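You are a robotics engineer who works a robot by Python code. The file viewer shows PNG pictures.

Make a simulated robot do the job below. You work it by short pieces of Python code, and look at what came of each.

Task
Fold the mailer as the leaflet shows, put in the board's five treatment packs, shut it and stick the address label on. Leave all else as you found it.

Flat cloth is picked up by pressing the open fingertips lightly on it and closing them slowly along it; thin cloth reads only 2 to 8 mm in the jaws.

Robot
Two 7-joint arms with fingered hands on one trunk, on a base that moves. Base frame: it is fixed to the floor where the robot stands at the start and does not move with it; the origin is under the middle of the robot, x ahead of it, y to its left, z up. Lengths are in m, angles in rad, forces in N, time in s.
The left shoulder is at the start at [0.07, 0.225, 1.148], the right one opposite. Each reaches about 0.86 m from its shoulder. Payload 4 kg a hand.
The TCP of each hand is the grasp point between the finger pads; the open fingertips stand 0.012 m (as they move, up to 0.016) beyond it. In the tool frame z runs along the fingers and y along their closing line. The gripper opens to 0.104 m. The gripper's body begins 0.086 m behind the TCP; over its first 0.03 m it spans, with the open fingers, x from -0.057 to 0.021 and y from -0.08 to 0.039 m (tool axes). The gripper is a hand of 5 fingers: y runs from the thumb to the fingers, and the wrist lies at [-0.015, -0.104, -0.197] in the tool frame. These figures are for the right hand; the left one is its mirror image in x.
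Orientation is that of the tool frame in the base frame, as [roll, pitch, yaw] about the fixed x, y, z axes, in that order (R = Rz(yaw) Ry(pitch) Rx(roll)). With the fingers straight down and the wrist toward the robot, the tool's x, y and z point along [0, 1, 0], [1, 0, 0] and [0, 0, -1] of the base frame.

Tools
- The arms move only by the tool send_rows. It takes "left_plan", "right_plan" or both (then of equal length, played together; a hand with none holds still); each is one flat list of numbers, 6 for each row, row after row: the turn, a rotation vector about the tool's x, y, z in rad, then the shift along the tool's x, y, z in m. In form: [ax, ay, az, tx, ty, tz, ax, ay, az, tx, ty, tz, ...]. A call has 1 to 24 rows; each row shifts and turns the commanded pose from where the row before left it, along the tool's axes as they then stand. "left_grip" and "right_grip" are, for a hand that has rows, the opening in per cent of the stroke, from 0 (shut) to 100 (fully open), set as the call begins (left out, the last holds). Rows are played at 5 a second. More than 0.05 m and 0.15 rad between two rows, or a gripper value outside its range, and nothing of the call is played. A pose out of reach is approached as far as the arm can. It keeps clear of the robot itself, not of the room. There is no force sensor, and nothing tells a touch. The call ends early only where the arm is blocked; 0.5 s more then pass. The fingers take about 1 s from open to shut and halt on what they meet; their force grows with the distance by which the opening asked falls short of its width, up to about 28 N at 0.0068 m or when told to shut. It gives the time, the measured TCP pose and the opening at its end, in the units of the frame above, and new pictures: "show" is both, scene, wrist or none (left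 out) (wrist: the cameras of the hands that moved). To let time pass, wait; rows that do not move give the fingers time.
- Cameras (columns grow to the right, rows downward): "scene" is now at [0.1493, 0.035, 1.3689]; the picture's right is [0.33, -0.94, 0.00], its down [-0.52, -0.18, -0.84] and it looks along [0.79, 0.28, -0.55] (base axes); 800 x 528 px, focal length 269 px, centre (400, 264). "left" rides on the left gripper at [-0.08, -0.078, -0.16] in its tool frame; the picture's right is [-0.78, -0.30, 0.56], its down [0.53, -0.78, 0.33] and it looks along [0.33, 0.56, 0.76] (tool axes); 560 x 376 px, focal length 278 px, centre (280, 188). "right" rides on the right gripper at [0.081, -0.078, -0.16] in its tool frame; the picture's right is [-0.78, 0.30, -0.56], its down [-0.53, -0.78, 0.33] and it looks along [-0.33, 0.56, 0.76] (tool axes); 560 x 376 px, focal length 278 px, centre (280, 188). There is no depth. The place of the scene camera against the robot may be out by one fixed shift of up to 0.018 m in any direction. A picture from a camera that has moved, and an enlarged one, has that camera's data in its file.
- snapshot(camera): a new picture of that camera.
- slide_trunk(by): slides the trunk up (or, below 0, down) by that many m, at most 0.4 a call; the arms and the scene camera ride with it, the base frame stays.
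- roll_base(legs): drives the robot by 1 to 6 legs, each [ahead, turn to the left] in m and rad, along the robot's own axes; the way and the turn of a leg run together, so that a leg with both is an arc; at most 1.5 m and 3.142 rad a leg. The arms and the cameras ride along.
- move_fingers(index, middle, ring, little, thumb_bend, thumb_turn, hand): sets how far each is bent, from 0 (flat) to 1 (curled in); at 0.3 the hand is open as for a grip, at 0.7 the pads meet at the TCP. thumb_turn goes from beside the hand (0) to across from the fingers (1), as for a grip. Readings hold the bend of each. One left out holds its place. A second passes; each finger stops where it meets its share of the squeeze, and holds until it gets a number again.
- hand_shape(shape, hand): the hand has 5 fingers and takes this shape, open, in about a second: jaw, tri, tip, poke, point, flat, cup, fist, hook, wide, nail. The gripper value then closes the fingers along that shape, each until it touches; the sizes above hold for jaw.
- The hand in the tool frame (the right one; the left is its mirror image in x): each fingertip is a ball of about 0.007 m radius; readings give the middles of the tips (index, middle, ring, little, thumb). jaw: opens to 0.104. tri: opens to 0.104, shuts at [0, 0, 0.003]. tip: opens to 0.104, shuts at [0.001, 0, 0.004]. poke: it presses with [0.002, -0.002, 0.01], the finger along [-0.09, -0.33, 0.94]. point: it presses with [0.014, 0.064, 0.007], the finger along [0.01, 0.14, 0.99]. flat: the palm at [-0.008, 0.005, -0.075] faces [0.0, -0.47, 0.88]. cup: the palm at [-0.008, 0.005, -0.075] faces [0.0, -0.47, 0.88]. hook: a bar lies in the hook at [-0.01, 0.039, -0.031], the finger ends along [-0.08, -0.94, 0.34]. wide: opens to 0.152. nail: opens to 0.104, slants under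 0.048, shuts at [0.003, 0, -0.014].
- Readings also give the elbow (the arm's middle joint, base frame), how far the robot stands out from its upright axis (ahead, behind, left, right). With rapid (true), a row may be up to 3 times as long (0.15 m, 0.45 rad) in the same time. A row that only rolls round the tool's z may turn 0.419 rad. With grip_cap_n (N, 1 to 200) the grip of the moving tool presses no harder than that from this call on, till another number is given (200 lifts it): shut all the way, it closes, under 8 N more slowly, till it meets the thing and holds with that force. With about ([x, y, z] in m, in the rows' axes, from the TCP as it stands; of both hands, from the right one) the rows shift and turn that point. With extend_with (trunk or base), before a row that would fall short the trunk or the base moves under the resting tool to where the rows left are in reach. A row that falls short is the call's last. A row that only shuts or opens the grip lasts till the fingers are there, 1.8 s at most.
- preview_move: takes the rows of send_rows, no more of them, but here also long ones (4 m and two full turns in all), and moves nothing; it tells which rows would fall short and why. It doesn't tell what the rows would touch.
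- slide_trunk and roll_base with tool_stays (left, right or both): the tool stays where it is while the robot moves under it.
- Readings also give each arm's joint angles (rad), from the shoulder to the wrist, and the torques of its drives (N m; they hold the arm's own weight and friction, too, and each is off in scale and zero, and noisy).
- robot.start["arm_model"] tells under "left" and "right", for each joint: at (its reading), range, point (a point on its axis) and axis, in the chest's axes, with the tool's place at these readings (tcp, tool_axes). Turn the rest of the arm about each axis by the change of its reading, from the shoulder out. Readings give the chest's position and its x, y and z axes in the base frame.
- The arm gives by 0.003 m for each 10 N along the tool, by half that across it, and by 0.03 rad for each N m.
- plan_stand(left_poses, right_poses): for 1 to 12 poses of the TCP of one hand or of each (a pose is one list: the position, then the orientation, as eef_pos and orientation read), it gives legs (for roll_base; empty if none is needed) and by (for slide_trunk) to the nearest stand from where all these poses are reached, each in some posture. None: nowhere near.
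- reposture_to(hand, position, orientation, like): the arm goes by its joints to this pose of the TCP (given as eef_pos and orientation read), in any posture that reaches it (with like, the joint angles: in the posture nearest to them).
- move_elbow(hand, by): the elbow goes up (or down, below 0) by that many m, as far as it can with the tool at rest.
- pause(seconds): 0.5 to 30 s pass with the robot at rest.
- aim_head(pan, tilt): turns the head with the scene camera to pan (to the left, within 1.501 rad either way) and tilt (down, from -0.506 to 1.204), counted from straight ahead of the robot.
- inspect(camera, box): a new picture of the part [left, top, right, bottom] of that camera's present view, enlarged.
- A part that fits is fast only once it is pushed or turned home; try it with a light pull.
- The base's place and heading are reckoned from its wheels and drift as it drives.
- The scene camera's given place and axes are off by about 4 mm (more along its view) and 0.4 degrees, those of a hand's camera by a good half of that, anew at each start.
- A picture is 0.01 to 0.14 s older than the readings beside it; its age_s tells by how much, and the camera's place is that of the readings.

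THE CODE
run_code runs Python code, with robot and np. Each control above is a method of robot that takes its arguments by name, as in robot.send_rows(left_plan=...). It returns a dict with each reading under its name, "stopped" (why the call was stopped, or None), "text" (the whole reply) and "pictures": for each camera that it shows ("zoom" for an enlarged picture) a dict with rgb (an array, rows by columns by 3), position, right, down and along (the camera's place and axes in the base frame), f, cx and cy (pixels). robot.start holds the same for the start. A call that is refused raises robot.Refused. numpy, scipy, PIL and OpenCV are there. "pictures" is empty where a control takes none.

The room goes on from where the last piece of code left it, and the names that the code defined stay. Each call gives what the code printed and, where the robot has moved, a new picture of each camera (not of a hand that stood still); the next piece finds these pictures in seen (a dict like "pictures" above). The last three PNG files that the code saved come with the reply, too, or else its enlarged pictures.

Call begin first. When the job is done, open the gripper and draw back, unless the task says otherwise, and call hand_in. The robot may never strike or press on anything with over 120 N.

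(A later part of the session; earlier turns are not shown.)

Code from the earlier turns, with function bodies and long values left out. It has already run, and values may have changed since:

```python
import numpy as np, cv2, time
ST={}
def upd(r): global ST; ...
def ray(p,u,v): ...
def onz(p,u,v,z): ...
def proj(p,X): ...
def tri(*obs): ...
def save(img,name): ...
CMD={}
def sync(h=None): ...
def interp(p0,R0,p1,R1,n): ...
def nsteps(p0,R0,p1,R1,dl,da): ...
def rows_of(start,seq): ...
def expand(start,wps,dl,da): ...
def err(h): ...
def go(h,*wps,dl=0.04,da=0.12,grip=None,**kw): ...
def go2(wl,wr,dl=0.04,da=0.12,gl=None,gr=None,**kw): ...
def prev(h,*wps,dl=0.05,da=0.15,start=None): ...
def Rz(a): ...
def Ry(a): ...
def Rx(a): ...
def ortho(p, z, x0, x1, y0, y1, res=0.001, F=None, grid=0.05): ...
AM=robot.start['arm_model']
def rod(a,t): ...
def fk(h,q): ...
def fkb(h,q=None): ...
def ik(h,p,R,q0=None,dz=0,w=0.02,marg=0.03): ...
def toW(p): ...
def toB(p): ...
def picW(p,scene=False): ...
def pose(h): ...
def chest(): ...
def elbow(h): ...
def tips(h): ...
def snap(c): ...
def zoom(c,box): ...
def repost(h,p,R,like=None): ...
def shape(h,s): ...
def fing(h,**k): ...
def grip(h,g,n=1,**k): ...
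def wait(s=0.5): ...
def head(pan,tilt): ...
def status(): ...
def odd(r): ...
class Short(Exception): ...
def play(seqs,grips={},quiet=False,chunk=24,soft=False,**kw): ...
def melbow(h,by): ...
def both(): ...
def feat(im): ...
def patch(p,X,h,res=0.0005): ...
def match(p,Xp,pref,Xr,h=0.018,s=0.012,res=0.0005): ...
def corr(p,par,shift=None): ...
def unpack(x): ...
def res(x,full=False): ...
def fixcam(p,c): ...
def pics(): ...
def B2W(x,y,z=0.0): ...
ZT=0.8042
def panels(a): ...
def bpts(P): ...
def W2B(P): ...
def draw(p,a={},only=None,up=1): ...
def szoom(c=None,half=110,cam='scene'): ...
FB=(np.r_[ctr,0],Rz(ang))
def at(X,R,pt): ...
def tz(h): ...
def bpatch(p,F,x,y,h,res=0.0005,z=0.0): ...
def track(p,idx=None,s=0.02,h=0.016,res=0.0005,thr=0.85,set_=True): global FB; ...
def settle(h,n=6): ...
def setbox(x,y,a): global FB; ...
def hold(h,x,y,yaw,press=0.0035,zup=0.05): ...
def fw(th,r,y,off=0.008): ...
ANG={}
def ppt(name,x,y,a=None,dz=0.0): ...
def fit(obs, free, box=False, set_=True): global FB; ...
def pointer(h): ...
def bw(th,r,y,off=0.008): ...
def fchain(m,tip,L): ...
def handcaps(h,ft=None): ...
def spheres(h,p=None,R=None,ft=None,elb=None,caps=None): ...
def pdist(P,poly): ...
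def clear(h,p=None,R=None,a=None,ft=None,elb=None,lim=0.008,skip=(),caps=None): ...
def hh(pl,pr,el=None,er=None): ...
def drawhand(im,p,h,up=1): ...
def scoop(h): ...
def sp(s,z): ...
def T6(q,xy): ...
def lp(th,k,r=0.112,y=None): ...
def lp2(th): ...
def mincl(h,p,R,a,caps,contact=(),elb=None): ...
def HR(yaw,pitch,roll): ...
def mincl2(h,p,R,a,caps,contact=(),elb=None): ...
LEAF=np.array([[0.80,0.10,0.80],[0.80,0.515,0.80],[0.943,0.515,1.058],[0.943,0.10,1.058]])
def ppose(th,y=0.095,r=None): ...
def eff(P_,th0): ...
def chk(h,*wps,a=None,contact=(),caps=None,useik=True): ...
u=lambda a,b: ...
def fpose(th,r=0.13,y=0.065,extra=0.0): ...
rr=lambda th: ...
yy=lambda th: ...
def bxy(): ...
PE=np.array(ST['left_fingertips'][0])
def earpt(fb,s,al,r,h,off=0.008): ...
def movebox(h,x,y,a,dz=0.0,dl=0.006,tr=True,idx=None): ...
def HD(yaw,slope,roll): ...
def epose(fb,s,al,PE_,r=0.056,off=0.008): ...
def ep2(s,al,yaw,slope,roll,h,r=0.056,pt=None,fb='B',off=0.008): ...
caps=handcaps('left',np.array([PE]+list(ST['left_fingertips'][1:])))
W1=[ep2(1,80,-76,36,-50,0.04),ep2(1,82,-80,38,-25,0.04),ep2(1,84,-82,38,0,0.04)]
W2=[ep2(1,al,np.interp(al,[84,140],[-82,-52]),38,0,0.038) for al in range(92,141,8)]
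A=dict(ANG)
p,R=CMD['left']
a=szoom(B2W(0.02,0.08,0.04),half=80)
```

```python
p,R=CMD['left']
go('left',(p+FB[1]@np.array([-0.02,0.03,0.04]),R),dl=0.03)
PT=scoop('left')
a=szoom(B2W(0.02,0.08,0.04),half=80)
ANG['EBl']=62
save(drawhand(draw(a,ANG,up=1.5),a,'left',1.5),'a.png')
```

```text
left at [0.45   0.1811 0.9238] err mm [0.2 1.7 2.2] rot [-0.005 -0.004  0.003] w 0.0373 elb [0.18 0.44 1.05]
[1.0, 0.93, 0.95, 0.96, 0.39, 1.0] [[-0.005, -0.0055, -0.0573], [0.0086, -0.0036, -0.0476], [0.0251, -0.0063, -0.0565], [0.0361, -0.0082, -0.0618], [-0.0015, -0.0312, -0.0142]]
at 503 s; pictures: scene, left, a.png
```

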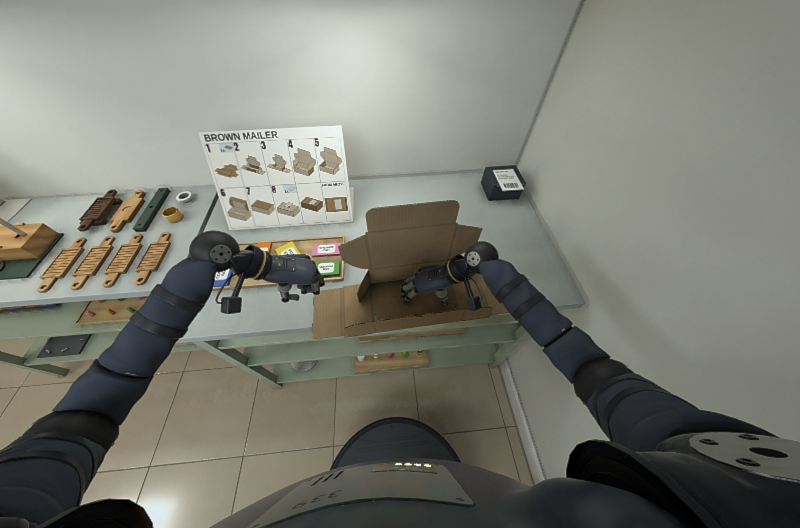

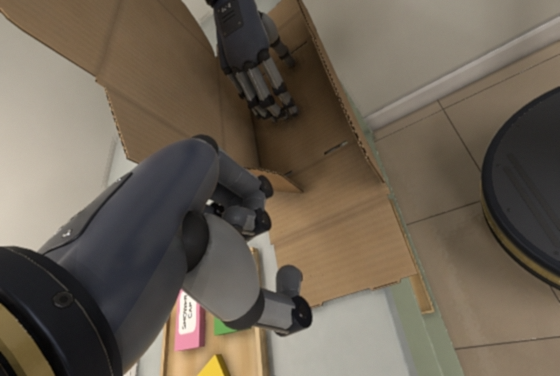

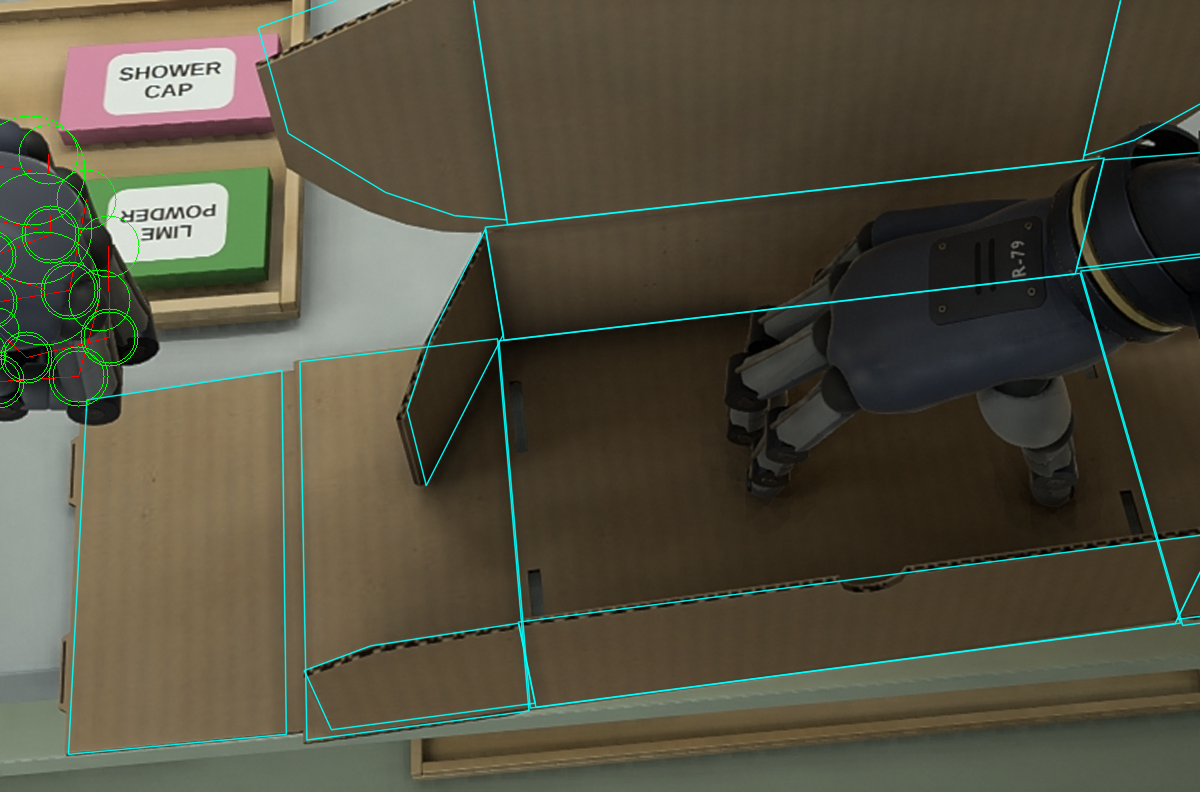

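```python
src='''
import itertools
BOARD=np.array([[0.562,0.125,0.83],[0.735,0.125,0.83],[0.735,0.525,0.83],[0.562,0.525,0.83]])
def gridclear(h,X,pt,Rs,a,caps,contact,other=True,cap=0.02,skipn=()):
    P0,r,N=spheres(h,np.zeros(3),np.eye(3),None,None,caps);N=np.array(N)
    P=np.einsum('gij,nj->gni',Rs,P0-pt)+X;G,n,_=P.shape;Q=P.reshape(-1,3)
    best=np.full(G,cap);who=np.array(['']*G,dtype=object)
    def add(nm,d,bonus=None):
        d=d.reshape(G,n)-r
        if bonus is not None: d=d+bonus
        m=d.min(1);k=m<best;best[k]=m[k];who[k]=[N[i]+'/'+nm for i in d.argmin(1)[k]]
    near=np.linalg.norm(P0-pt,axis=1)
    for nm,poly in panels(a)[0].items():
        if nm in skipn: continue
        b=None
        if nm in contact: b=np.where(near<0.03,cap*(1-near/0.03)+0.002,0)+np.where(near<0.008,1,0)
        add(nm,pdist(Q,bpts(poly)),b)
    add('table',np.hypot(np.maximum(0.421-Q[:,0],0),np.maximum(Q[:,2]-(ZT-0.0024),0)),np.where(near<0.02,cap,0) if 'table' in contact else None)
    add('wall',Q[:,1]+0.545);add('leaf',pdist(Q,LEAF)-0.012);add('board',pdist(Q,BOARD)-0.005)
    if other is not None and other is not False:
        o='left' if h=='right' else 'right'
        B,rb,_=spheres(o,*(pose(o) if other is True else other),elb=elbow(o) if other is True else None)
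        from scipy.spatial import cKDTree
        d=np.full(len(Q),9.)
        for rr in np.unique(np.round(rb,2)):
            k=np.round(rb,2)==rr;d=np.minimum(d,cKDTree(B[k]).query(Q,distance_upper_bound=0.2)[0]-rb[k].max())
        add('other',d)
    return best,who
def planori(h,steps,pt,yaws,pits,rolls,caps=None,contact=(),cap=0.015,other=True,smooth=0.00012,pref=None,Rf=None,skipn=()):
    # steps: list of (X,angles)
    caps=caps or handcaps(h);Rf=Rf or HR
    par=np.array(list(itertools.product(yaws,pits,rolls)),float);Rs=np.array([Rf(*q) for q in par])
    Xm=np.mean([s[0] for s in steps],0);q0=np.array(ST[h+'_joint angles']);rg=np.array(AM[h]['range'])
    C=[];Wh=[]
    for X,a in steps:
        b,w=gridclear(h,X,pt,Rs,a,caps,contact,other,cap,skipn);C.append(b);Wh.append(w)
    C=np.array(C);pen=np.zeros_like(C);done=np.zeros(C.shape,bool)
    if pref is not None: pen+=np.array([[pref(i,q) for q in par] for i in range(len(steps))])
    D=np.linalg.norm(par[:,None]-par[None],axis=2)
    for it in range(40):
        cost=(cap-C)+(cap-C)**2*100+pen;V=cost[0].copy();bk=[]
        for i in range(1,len(steps)):
            M=V[:,None]+smooth*D+2e-6*D*D;bk.append(M.argmin(0));V=M.min(0)+cost[i]
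        j=[V.argmin()]
        for b in bk[::-1]: j.append(b[j[-1]])
        j=j[::-1];ok=True;q=q0;info=[]
        for i,g in enumerate(j):
            p,R=at(steps[i][0],Rs[g],pt);q,e1,e2,pts=ik(h,p,R,q,marg=0.06);info.append((q,pts[3]))
            if e1>0.002 or e2>0.02: pen[:,g]+=0.05;ok=False;break
        if ok: break
    out=[]
    for i,g in enumerate(j):
        out.append(at(steps[i][0],Rs[g],pt))
        print(par[g],'%.1f'%(C[i,g]*1000),Wh[i][g],*((np.round(info[i][0],2),np.round(info[i][1],2)) if i<len(info) else ('no ik',)))
    return out
def AA(**k):
    a=dict(ANG);a.update(k);return a
'''
exec(src);open('h12.py','w').write(src)
ANG['EBl']=60;ANG['Wl']=8
steps=[(earpt('B',1,al,0.056,0.035,0.009),AA(EBl=max(al,60))) for al in (45,60,80,100,120,140)]
Wp=planori('left',steps,PT,range(-120,-39,10),range(10,61,10),range(-45,46,15),contact=('EBl',))
```

```text
[-40.  50. -30.] 10.2 th1/Sl [ 0.21  0.08 -0.04  1.14  1.8  -1.08 -1.51] [0.15 0.28 0.97]
[-40.  60. -15.] 7.2 idx2/EBl [ 0.05 -0.06  0.07  1.28  1.85 -0.99 -1.84] [0.09 0.23 0.96]
[-40.  60. -15.] 6.9 idx1/EBl [ 0.02 -0.09  0.05  1.31  1.83 -0.97 -1.85] [0.08 0.22 0.96]
[-100.   60.   45.] 3.9 mid2/EBl [ 0.07 -0.1   0.04  1.19  1.87 -1.21 -2.39] [0.1  0.22 0.96]
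[-110.   60.   45.] 3.3 wrist/Il [ 0.19 -0.06 -0.02  1.04  1.86 -1.32 -2.37] [0.14 0.23 0.97]
[-110.   50.   45.] 5.2 mid2/EBl [ 0.19 -0.07 -0.09  1.13  1.72 -1.21 -2.34] [0.14 0.23 0.97]
at 503 s; pictures: none, as the robot has not moved
```

```python
fing('left',thumb_bend=0.1,middle=1,ring=1,little=1); settle('left'); print(ST['left_bend'],ST['left_fingertips'])
PT=np.array(ST['left_fingertips'][4])
Wp=planori('left',steps,PT,range(-120,-19,10),range(10,71,10),range(-30,46,15),contact=('EBl',))
b=snap('left'); save(drawhand(draw(b,ANG,up=2),b,'left',2),'b.png')
a=szoom(pose('left')[0],half=80);save(drawhand(draw(a,ANG,up=1.5),a,'left',1.5),'a.png')
```

```text
[1.0, 1.0, 1.0, 1.0, 0.08, 1.0] [[-0.005, -0.0055, -0.0573], [0.0103, -0.0072, -0.0572], [0.025, -0.0104, -0.0623], [0.0358, -0.0097, -0.0661], [0.0215, -0.0717, -0.0077]]
[-120.   60.   30.] 15.0  [ 0.37  0.12 -0.13  0.96  1.89 -1.64 -2.07] [0.2  0.29 0.99]
[-120.   60.   30.] 15.0  [ 0.33  0.1  -0.13  1.02  1.89 -1.62 -2.06] [0.18 0.28 0.98]
[-120.   60.   30.] 15.0  [ 0.3   0.08 -0.15  1.06  1.87 -1.58 -2.05] [0.17 0.27 0.98]
[-120.   60.   30.] 15.0  [ 0.29  0.05 -0.16  1.07  1.85 -1.55 -2.05] [0.17 0.26 0.98]
[-120.   60.   30.] 15.0  [ 0.31  0.02 -0.18  1.04  1.84 -1.53 -2.06] [0.18 0.25 0.98]
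[-120.   60.   30.] 15.0  [ 0.36 -0.01 -0.19  0.98  1.83 -1.51 -2.08] [0.19 0.24 0.98]
at 506 s; pictures: scene, left, b.png, a.png
```

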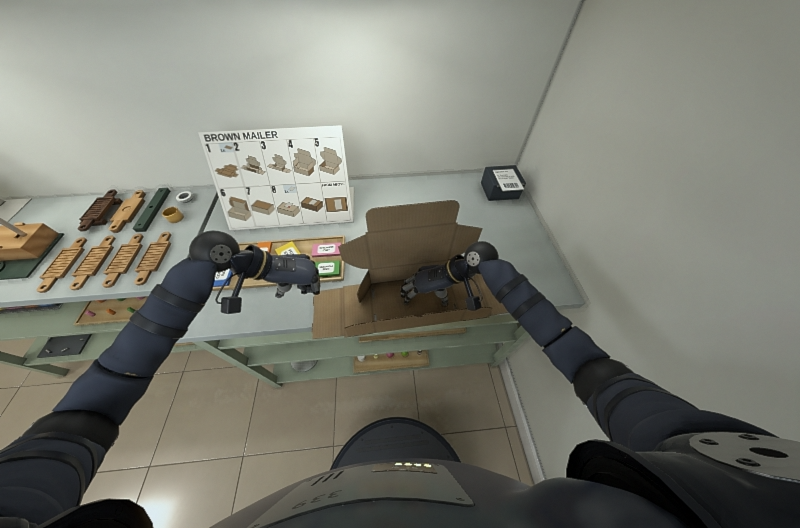

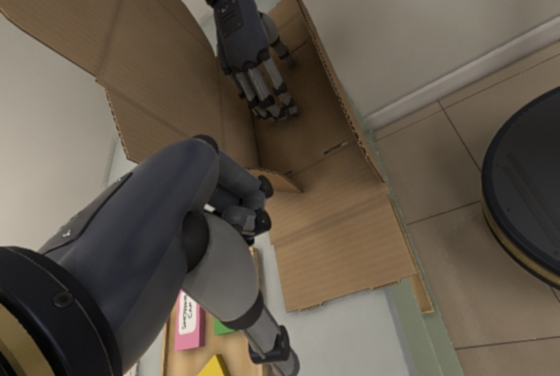

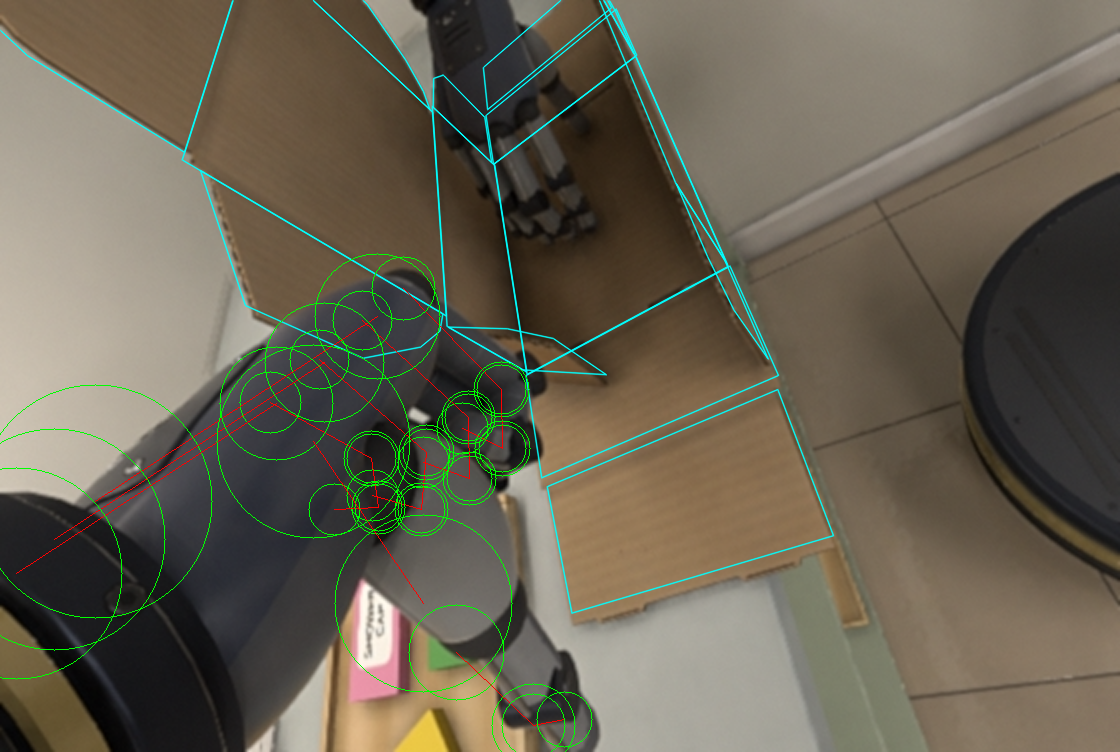

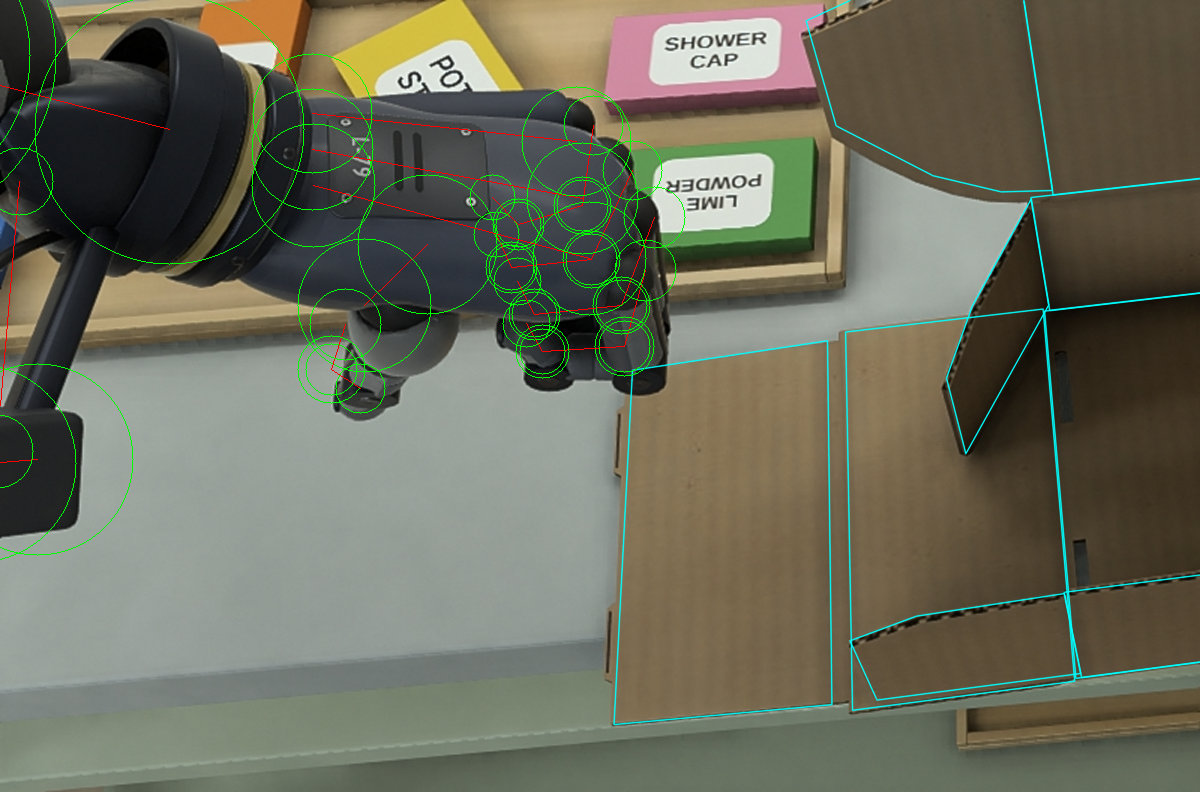

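```python
print(AM['left']['range'],AM['right']['range'])
R1=HR(-110,55,30)
def etp(fb,s,al,R,pt,r=0.056,h=0.035,off=0.009): return at(earpt(fb,s,al,r,h,off),R,pt)
w0=etp('B',1,42,R1,PT)
up=lambda w,dz:(w[0]+[0,0,dz],w[1])
pre=(w0[0]+FB[1]@np.array([-0.015,0.04,0.03]),R1)
chk('left',pre,w0)
for al in (60,80,100,120,140):
    print(al,clear('left',*etp('B',1,al,R1,PT),a=AA(EBl=al),lim=0.015),hh(etp('B',1,al,R1,PT),pose('right')))
```

```text
[[-1.15192, 2.96706], [-0.40143, 2.56563], [-2.56563, 2.56563], [0.03491, 2.51327], [-2.86234, 2.86234], [-2.00713, 2.00713], [-3.00197, 3.00197]] [[-1.15192, 2.96706], [-0.40143, 2.56563], [-2.56563, 2.56563], [0.03491, 2.51327], [-2.86234, 2.86234], [-2.00713, 2.00713], [-3.00197, 3.00197]]
chk left min clear 17.6 mm th2/EBl step 15 / 16 ik 0.000 elb y 0.30 z 0.98 q [ 0.26  0.18 -0.22  1.18  1.94 -1.36 -2.06]
60 {'th1/EBl': 9, 'th2/EBl': 1} (103, 'mid1', 'mid1')
80 {'th1/EBl': 14, 'th2/EBl': 1} (90, 'th2', 'mid1')
100 {'th2/EBl': 1} (70, 'th2', 'mid1')
120 {'th2/EBl': 1} (51, 'th2', 'mid1')
140 {'th2/EBl': 1} (36, 'th2', 'mid2')
at 506 s; pictures: none, as the robot has not moved
```

```python
go('left',pre,dl=0.03,quiet=True); go('left',w0,dl=0.015)
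def thdef(h,pt): return np.round((np.array(ST[h+'_fingertips'][4])-pt)*1000,1)
for als in ((52,60,68),(76,84,92,100)):
    go('left',*[etp('B',1,al,R1,PT) for al in als],dl=0.006); print(thdef('left',PT))
a=szoom(B2W(0.02,0.08,0.04),half=90);save(draw(a,AA(EBl=100),up=1.5),'a.png')
```

```text
left at [0.4796 0.0466 0.8876] err mm [ 1.4  0.4 -0.3] rot [ 0.001 -0.003  0.006] w 0.0724 elb [0.16 0.31 0.98]
left at [0.4629 0.0289 0.8879] err mm [ 1.7  1.7 -0. ] rot [ 0.004 -0.005  0.008] w 0.0724 elb [0.15 0.32 0.97]
[0. 0. 0.]
left at [ 0.456  -0.002   0.8878] err mm [ 1.7  1.3 -0.1] rot [ 0.002 -0.004  0.01 ] w 0.0705 elb [0.14 0.3  0.97]
[6.8 6.7 0.8]
at 514 s; pictures: scene, left, a.png
```

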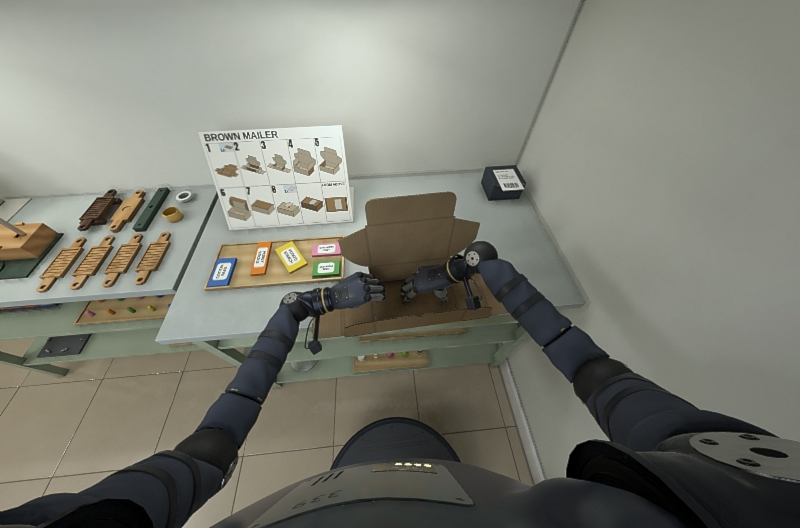

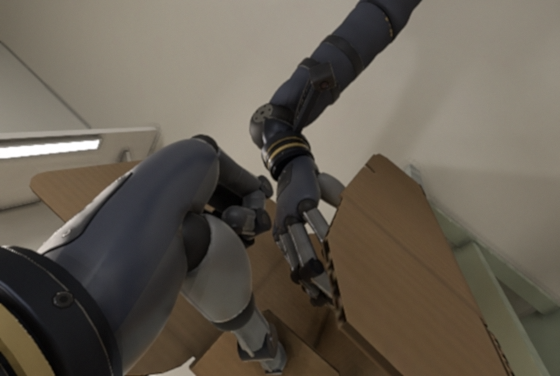

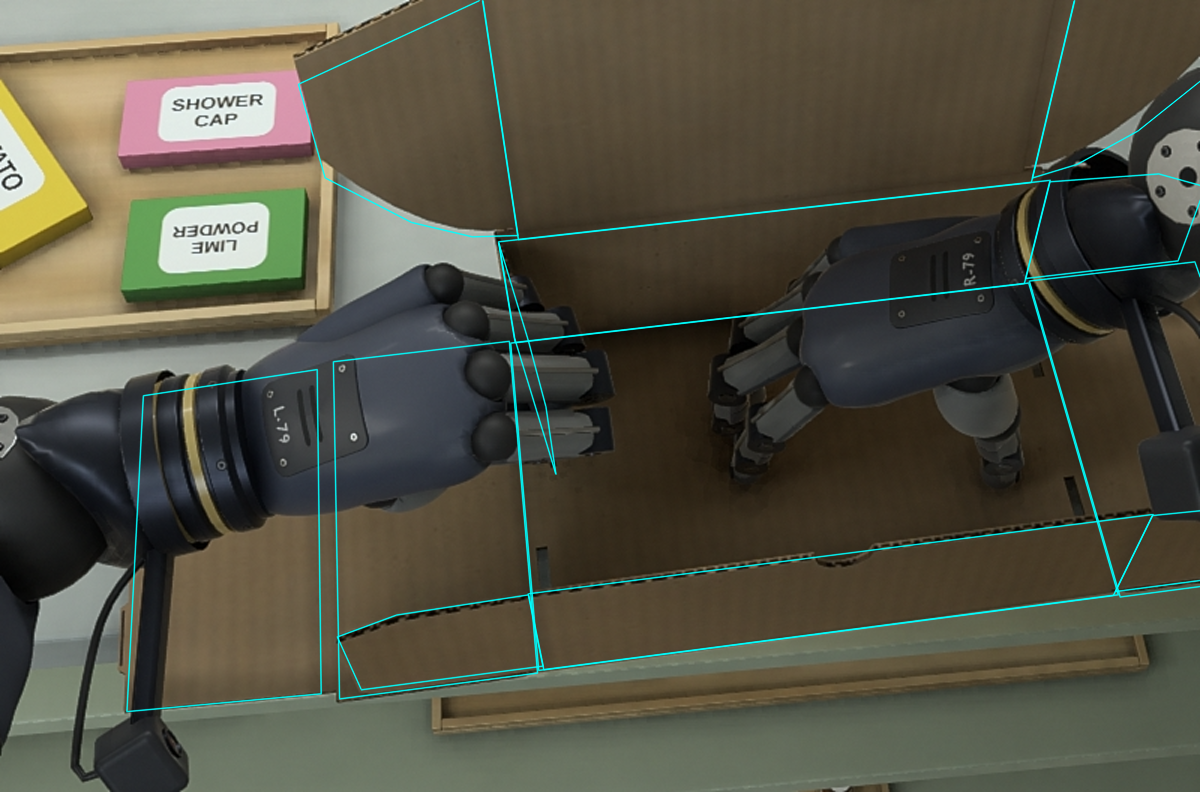

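```python
def earang(fb,s,X,off=0.009):
    b=W2B(X);k=1 if fb=='B' else -1
    d=np.array([-(b[0]-k*0.075)*k,(b[1]-s*0.114)*s]);rr=np.linalg.norm(d)
    return round(np.degrees(np.arctan2(d[0],d[1])+np.arcsin(off/rr))%360,1),round(np.sqrt(rr*rr-off*off),4),round(b[2],4)
print(ST['left_bend'],earang('B',1,tips('left')[4]))
R2=HR(-100,55,20)
for al,R in ((110,HR(-105,55,26)),(120,R2)):
    pt=np.array(ST['left_fingertips'][4])
    w=etp('B',1,al,R,pt); print(clear('left',*w,a=AA(EBl=al),lim=0.012))
    go('left',w,dl=0.005,quiet=True); print(thdef('left',PT),ST['left_bend'],earang('B',1,tips('left')[4]))
a=szoom(B2W(0.02,0.08,0.04),half=90);save(draw(a,AA(EBl=120),up=1.5),'a.png')
```

```text
[1.0, 1.0, 1.0, 1.0, 0.16, 1.0] (np.float64(103.7), np.float64(0.0491), np.float64(0.0421))
{'th2/EBl': 1}
[6.8 6.7 0.8] [1.0, 1.0, 1.0, 1.0, 0.17, 1.0] (np.float64(110.4), np.float64(0.0548), np.float64(0.0355))
{'th2/EBl': 1}
[6.8 6.7 0.8] [1.0, 1.0, 1.0, 1.0, 0.17, 1.0] (np.float64(121.5), np.float64(0.0545), np.float64(0.0351))
at 516 s; pictures: scene, left, a.png
```

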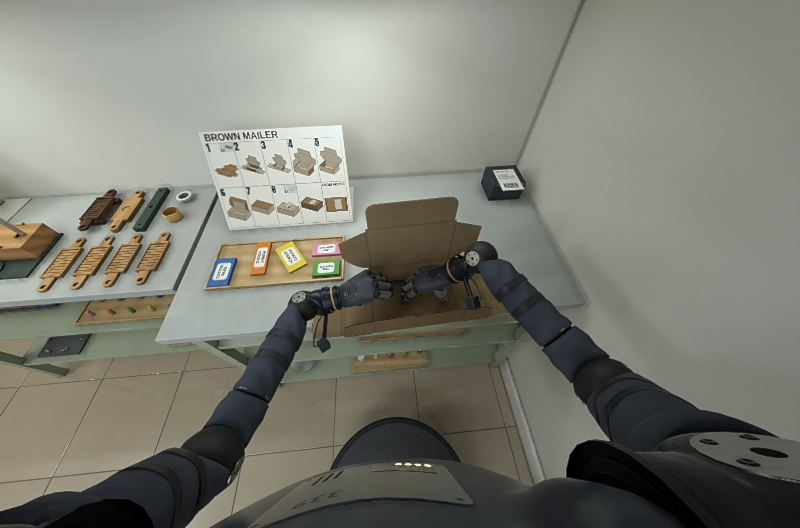

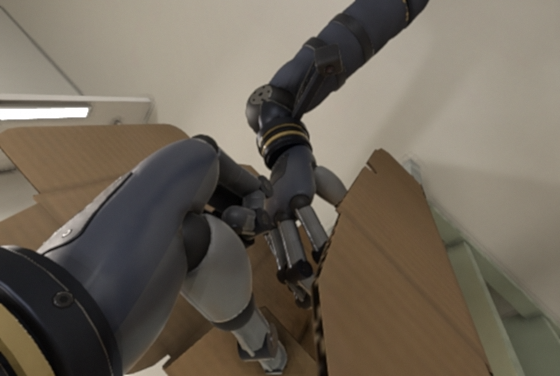

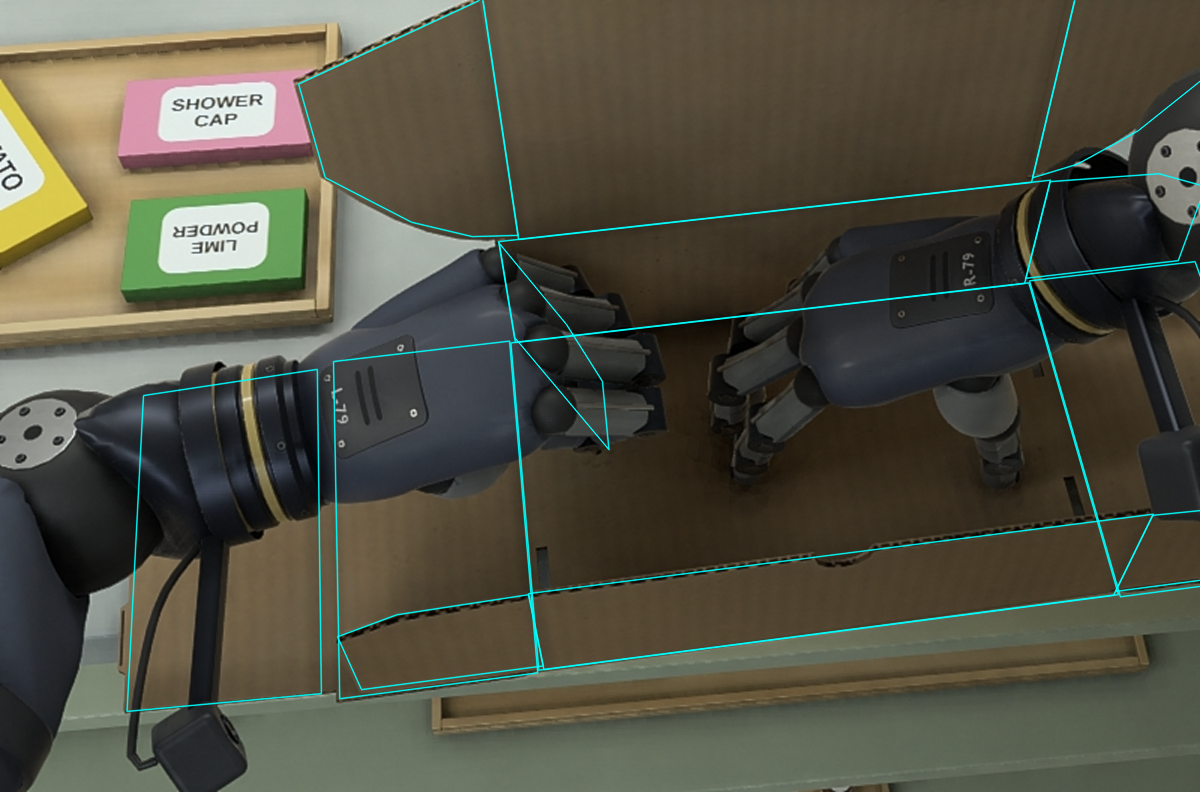

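```python
pt=np.array(ST['left_fingertips'][4])
ws=[etp('B',1,al,R2,pt) for al in (127,134)]
print(clear('left',*ws[-1],a=AA(EBl=134),lim=0.012),hh(ws[-1],pose('right')))
go('left',*ws,dl=0.005,quiet=True); print(thdef('left',PT),earang('B',1,tips('left')[4]))
go('left',*[etp('B',1,al,R2,pt) for al in (120,105,90,75)],dl=0.012,quiet=True)
p,R=CMD['left']
w=(p+FB[1]@np.array([-0.01,0.06,0.05]),R);chk('left',w,a=AA(EBl=90));go('left',w,dl=0.03)
a=szoom(B2W(0.02,0.08,0.04),half=90);save(draw(a,AA(EBl=90),up=1.5),'a.png')
```

```text
{'th2/EBl': 1} (39, 'th2', 'mid2')
[6.8 6.7 0.8] (np.float64(135.3), np.float64(0.0556), np.float64(0.0361))
chk left min clear 23.8 mm th2/EBl step 0 / 7 ik 0.000 elb y 0.33 z 0.98 q [ 0.14  0.39 -0.29  1.51  2.06 -1.19 -1.83]
left at [0.4471 0.0821 0.9362] err mm [1.1 0.1 3. ] rot [-0.    -0.002  0.005] w 0.0704 elb [0.12 0.37 0.98]
at 520 s; pictures: scene, left, a.png
```

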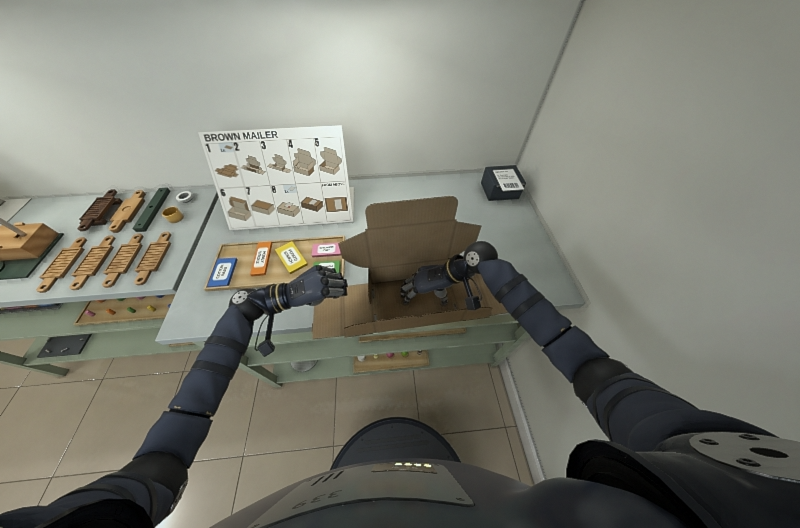

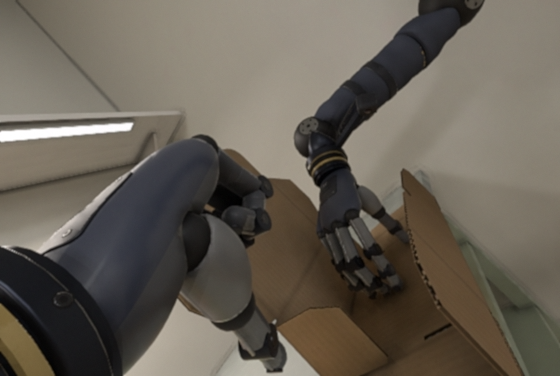

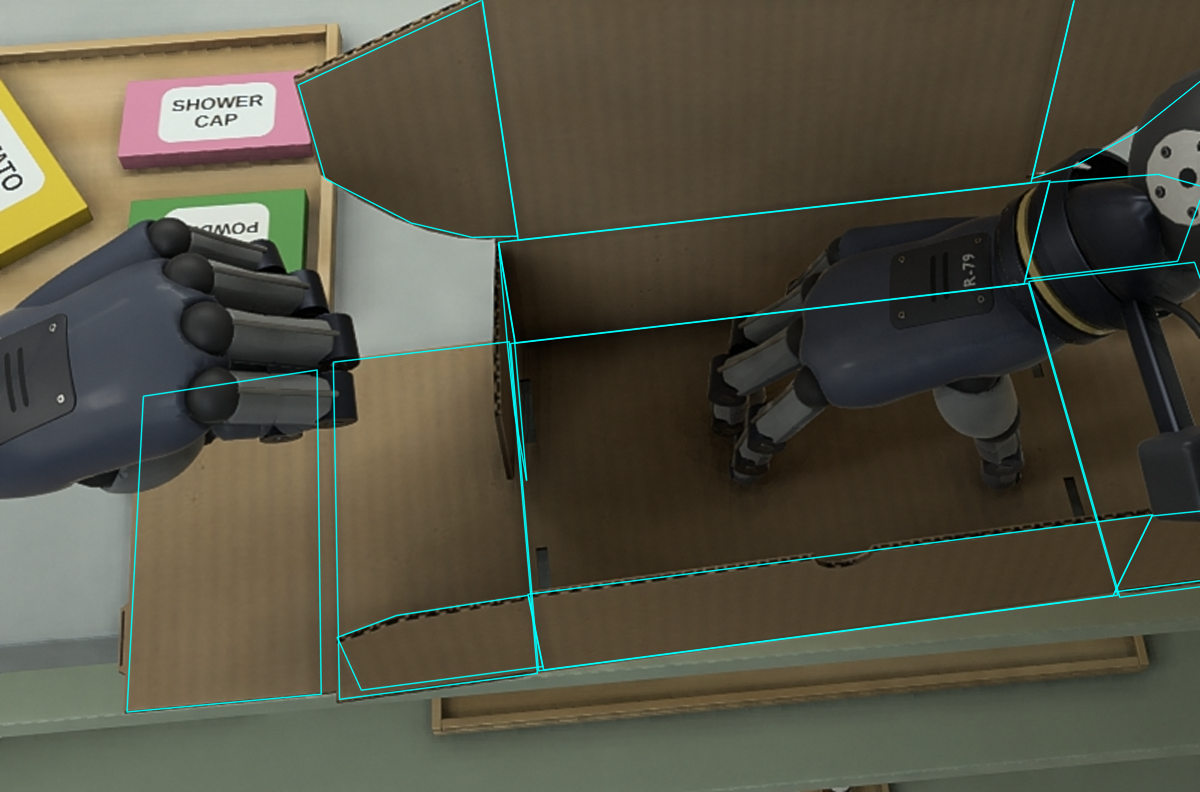

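```python
ANG['EBl']=86
go('left',etp('B',1,72,R2,pt),dl=0.03,quiet=True)
go('left',*[etp('B',1,al,R2,pt) for al in (85,100,112,122,132,139)],dl=0.008,quiet=True); print(thdef('left',PT),earang('B',1,tips('left')[4]))
go('left',*[etp('B',1,al,R2,pt) for al in (120,105,90,75)],dl=0.015,quiet=True)
go('left',w,dl=0.03)
ANG['EBl']=90
a=szoom(B2W(0.02,0.08,0.04),half=90);save(draw(a,ANG,up=1.5),'a.png')
PT=np.array(ST['left_fingertips'][4])
steps=[(earpt('F',1,al,0.056,0.035,0.009),AA(EFl=max(al,0))) for al in (-12,0,25,50,75,100,120,140)]
Wp=planori('left',steps,PT,range(-150,31,15),range(10,71,10),range(-45,46,15),contact=('EFl',))
```

```text
[6.8 6.7 0.8] (np.float64(139.5), np.float64(0.0553), np.float64(0.0344))
left at [0.4462 0.0826 0.9336] err mm [0.2 0.7 0.4] rot [-0.003 -0.001  0.003] w 0.0704 elb [0.12 0.37 0.98]
[-105.   70.   30.] 15.0  [-0.2   0.24 -0.19  1.51  2.22 -1.32 -2.18] [0.01 0.32 0.97]
[-105.   70.   30.] 15.0  [-0.17  0.24 -0.19  1.48  2.22 -1.33 -2.17] [0.02 0.32 0.97]
[-105.   70.   30.] 15.0  [-0.09  0.23 -0.19  1.41  2.22 -1.33 -2.16] [0.05 0.32 0.96]
[-120.   70.   15.] 15.0  [ 0.31  0.24 -0.38  0.99  2.19 -1.75 -1.97] [0.17 0.32 0.99]
[-120.   70.   15.] 15.0  [ 0.37  0.2  -0.4   0.92  2.17 -1.74 -1.99] [0.19 0.31 0.99]
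[-120.   70.   15.] 15.0  [ 0.39  0.15 -0.41  0.88  2.15 -1.71 -2.  ] [0.2  0.29 0.99]
[-120.   70.   15.] 15.0  [ 0.39  0.12 -0.42  0.89  2.14 -1.68 -2.  ] [0.2  0.28 0.99]
[-120.   70.   15.] 15.0  [ 0.36  0.11 -0.44  0.93  2.13 -1.64 -1.99] [0.19 0.28 0.98]
at 526 s; pictures: scene, a.png
```

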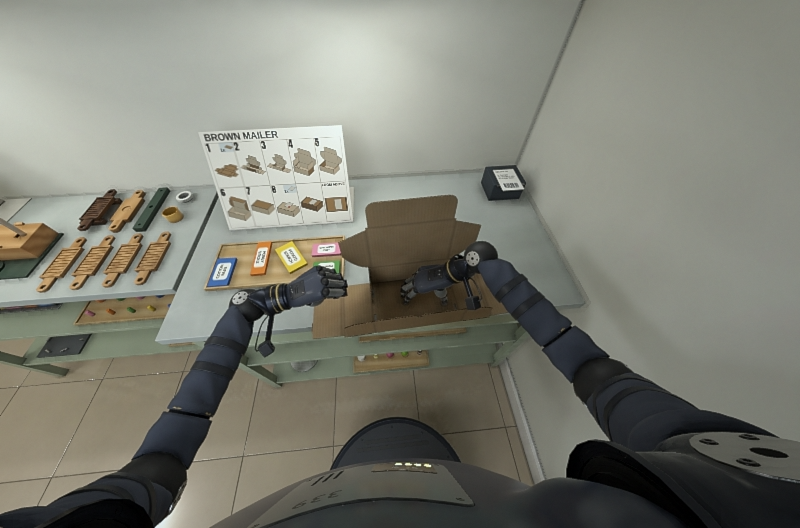

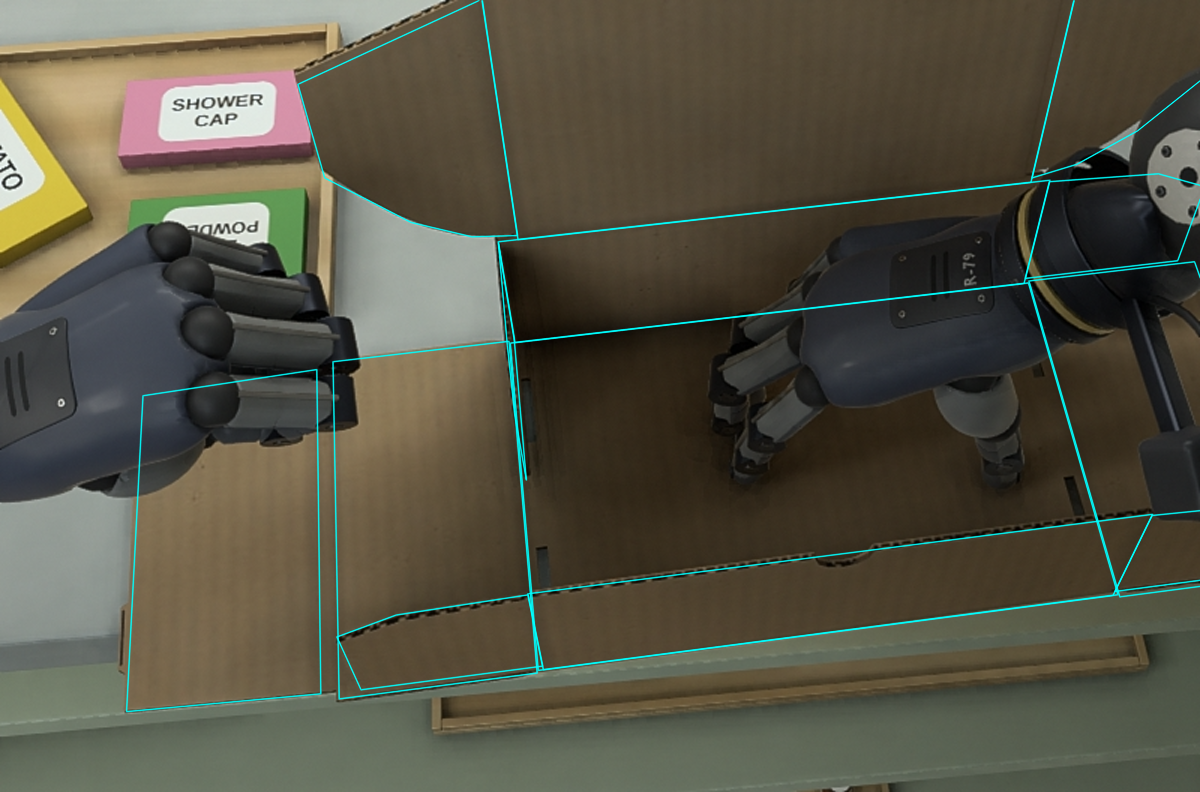

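```python
als=(-14,0,25,50,75,100,120,140)
steps=[(earpt('F',1,al,0.056,0.033,0.009),AA(EFl=max(al,0))) for al in als]
Wp=planori('left',steps,PT,range(-130,11,10),range(20,71,10),range(-30,31,15),contact=('EFl',),pref=lambda i,q:0.00012*abs(q[0]-np.clip(10-als[i],-110,-20)))
for al,w_ in zip(als,Wp):
    q,e1,e2,pts=ik('left',*w_)
    print(al,clear('left',*w_,a=AA(EFl=max(al,0)),lim=0.015,elb=pts[3]),hh(w_,pose('right')))
```

```text
[-20.  60.   0.] 15.0  [-0.6  -0.34 -0.07  1.82  2.15 -0.56 -2.53] [-0.1   0.14  1.02]
[-20.  60.   0.] 15.0  [-0.55 -0.32 -0.07  1.81  2.15 -0.54 -2.5 ] [-0.09  0.14  1.01]
[-20.  60.   0.] 15.0  [-0.48 -0.31 -0.06  1.77  2.13 -0.5  -2.48] [-0.07  0.15  1.  ]
[-40.  60.   0.] 15.0  [-0.31  0.02 -0.21  1.72  2.07 -0.52 -2.12] [-0.02  0.25  0.97]
[-70.  60.   0.] 15.0  [-0.02  0.25 -0.35  1.52  2.09 -0.9  -1.87] [0.07 0.33 0.96]
[-90.  60.   0.] 15.0  [ 0.21  0.26 -0.46  1.29  2.11 -1.21 -1.82] [0.14 0.33 0.98]
[-110.   60.    0.] 15.0  [ 0.44  0.19 -0.58  1.    2.1  -1.55 -1.84] [0.21 0.3  1.  ]
[-110.   60.    0.] 15.0  [ 0.41  0.18 -0.59  1.03  2.09 -1.51 -1.83] [0.21 0.3  0.99]
-14 {'th2/EFl': 14} (138, 'idx1', 'idx1')
0 {'th2/EFl': 0} (135, 'idx1', 'idx1')
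25 {'th2/EFl': 0} (123, 'idx1', 'idx1')
50 {'th2/EFl': 1} (111, 'idx1', 'idx1')
75 {'th2/EFl': 1} (100, 'th2', 'mid1')
100 {'th2/EFl': 1} (76, 'th2', 'mid1')
120 {'th2/EFl': 1} (59, 'th2', 'idx2')
140 {'th1/EFl': 12, 'th2/EFl': 1} (47, 'th2', 'idx2')
at 526 s; pictures: none, as the robot has not moved
```

```python
def RF(al,s=1): return HR(s*np.interp(al,[0,40,75,100,120,140],[-50,-52,-70,-90,-105,-108]),58,s*np.interp(al,[0,140],[0,8]))
w0=etp('F',1,-14,RF(0),PT,h=0.033)
pre=at(B2W(-0.105,0.215,0.105),RF(0),PT); pre2=at(B2W(-0.108,0.19,0.05),RF(0),PT)
if chk('left',pre,pre2,w0)>0.008:
    go('left',pre,pre2,dl=0.03,quiet=True); go('left',w0,dl=0.012)
    for als in ((-6,2,10,20),(30,40,50)):
        pt=np.array(ST['left_fingertips'][4])
        go('left',*[etp('F',1,al,RF(al),pt,h=0.033) for al in als],dl=0.007); print(thdef('left',PT),earang('F',1,tips('left')[4]))
    a=szoom(B2W(0.0,0.08,0.04),half=90);save(draw(a,AA(EFl=50),up=1.5),'a.png')
```

```text
chk left min clear 13.7 mm th2/EFl step 16 / 17 ik 0.000 elb y 0.28 z 0.98 q [-0.43  0.1  -0.18  1.83  1.95 -0.68 -1.97]
left at [0.3739 0.0431 0.8886] err mm [ 0.1 -1.4 -0.1] rot [-0.003 -0.003  0.001] w 0.0704 elb [-0.05  0.31  0.98]
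left at [0.406  0.0476 0.8879] err mm [-0.2 -1.4 -0.5] rot [-0.002 -0.004  0.004] w 0.0704 elb [-0.02  0.31  0.97]
[-0.7  0.   0. ] (np.float64(20.0), np.float64(0.0539), np.float64(0.0324))
left at [0.4305 0.0372 0.8863] err mm [ 1.6  0.3 -1.6] rot [0.002 0.001 0.012] w 0.0707 elb [0.02 0.33 0.96]
[-0.7  0.   0. ] (np.float64(50.3), np.float64(0.0569), np.float64(0.0315))
at 533 s; pictures: scene, left, a.png
```

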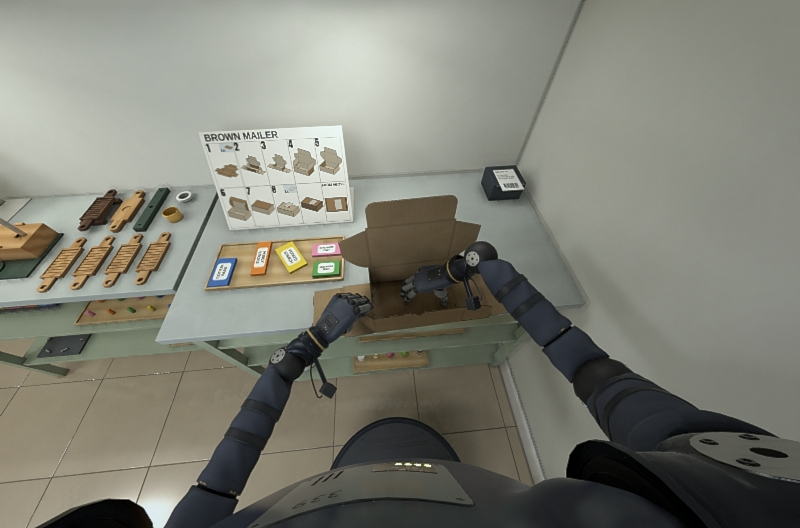

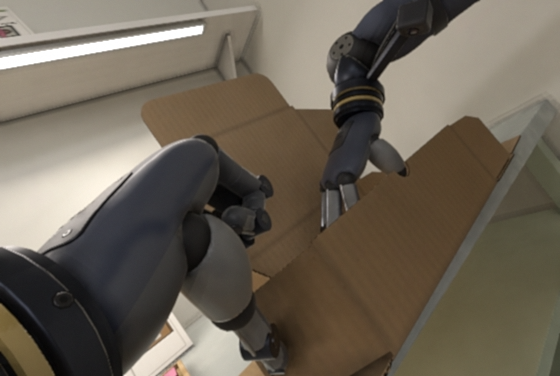

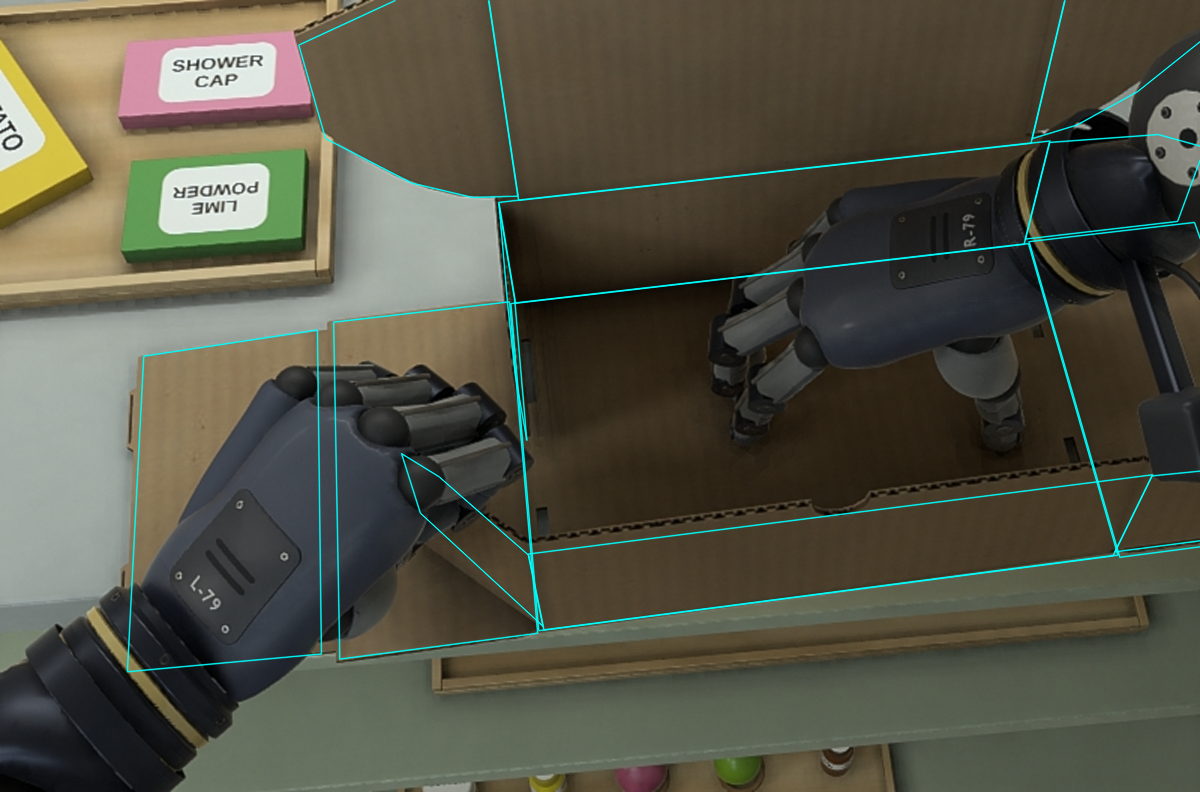

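```python
HF=lambda al:np.interp(al,[50,100,140],[0.033,0.039,0.036])
for als in ((58,66,74),(82,90,100)):
    pt=np.array(ST['left_fingertips'][4])
    go('left',*[etp('F',1,al,RF(al),pt,h=HF(al)) for al in als],dl=0.007,da=0.08); print(thdef('left',PT),earang('F',1,tips('left')[4]))
a=szoom(B2W(0.0,0.08,0.04),half=90);save(draw(a,AA(EFl=100),up=1.5),'a.png')
```

```text
left at [0.4345 0.0187 0.8914] err mm [ 0.9 -0.4  0.9] rot [-0.003  0.002  0.011] w 0.0707 elb [0.06 0.33 0.96]
[0.4 0.8 0.2] (np.float64(74.9), np.float64(0.0571), np.float64(0.0372))
left at [0.4227 0.0002 0.8929] err mm [ 0.3 -0.1  0.3] rot [ 0.003 -0.001  0.007] w 0.0707 elb [0.13 0.34 0.98]
[0.4 0.8 0.2] (np.float64(99.8), np.float64(0.056), np.float64(0.0395))
at 536 s; pictures: scene, left, a.png
```

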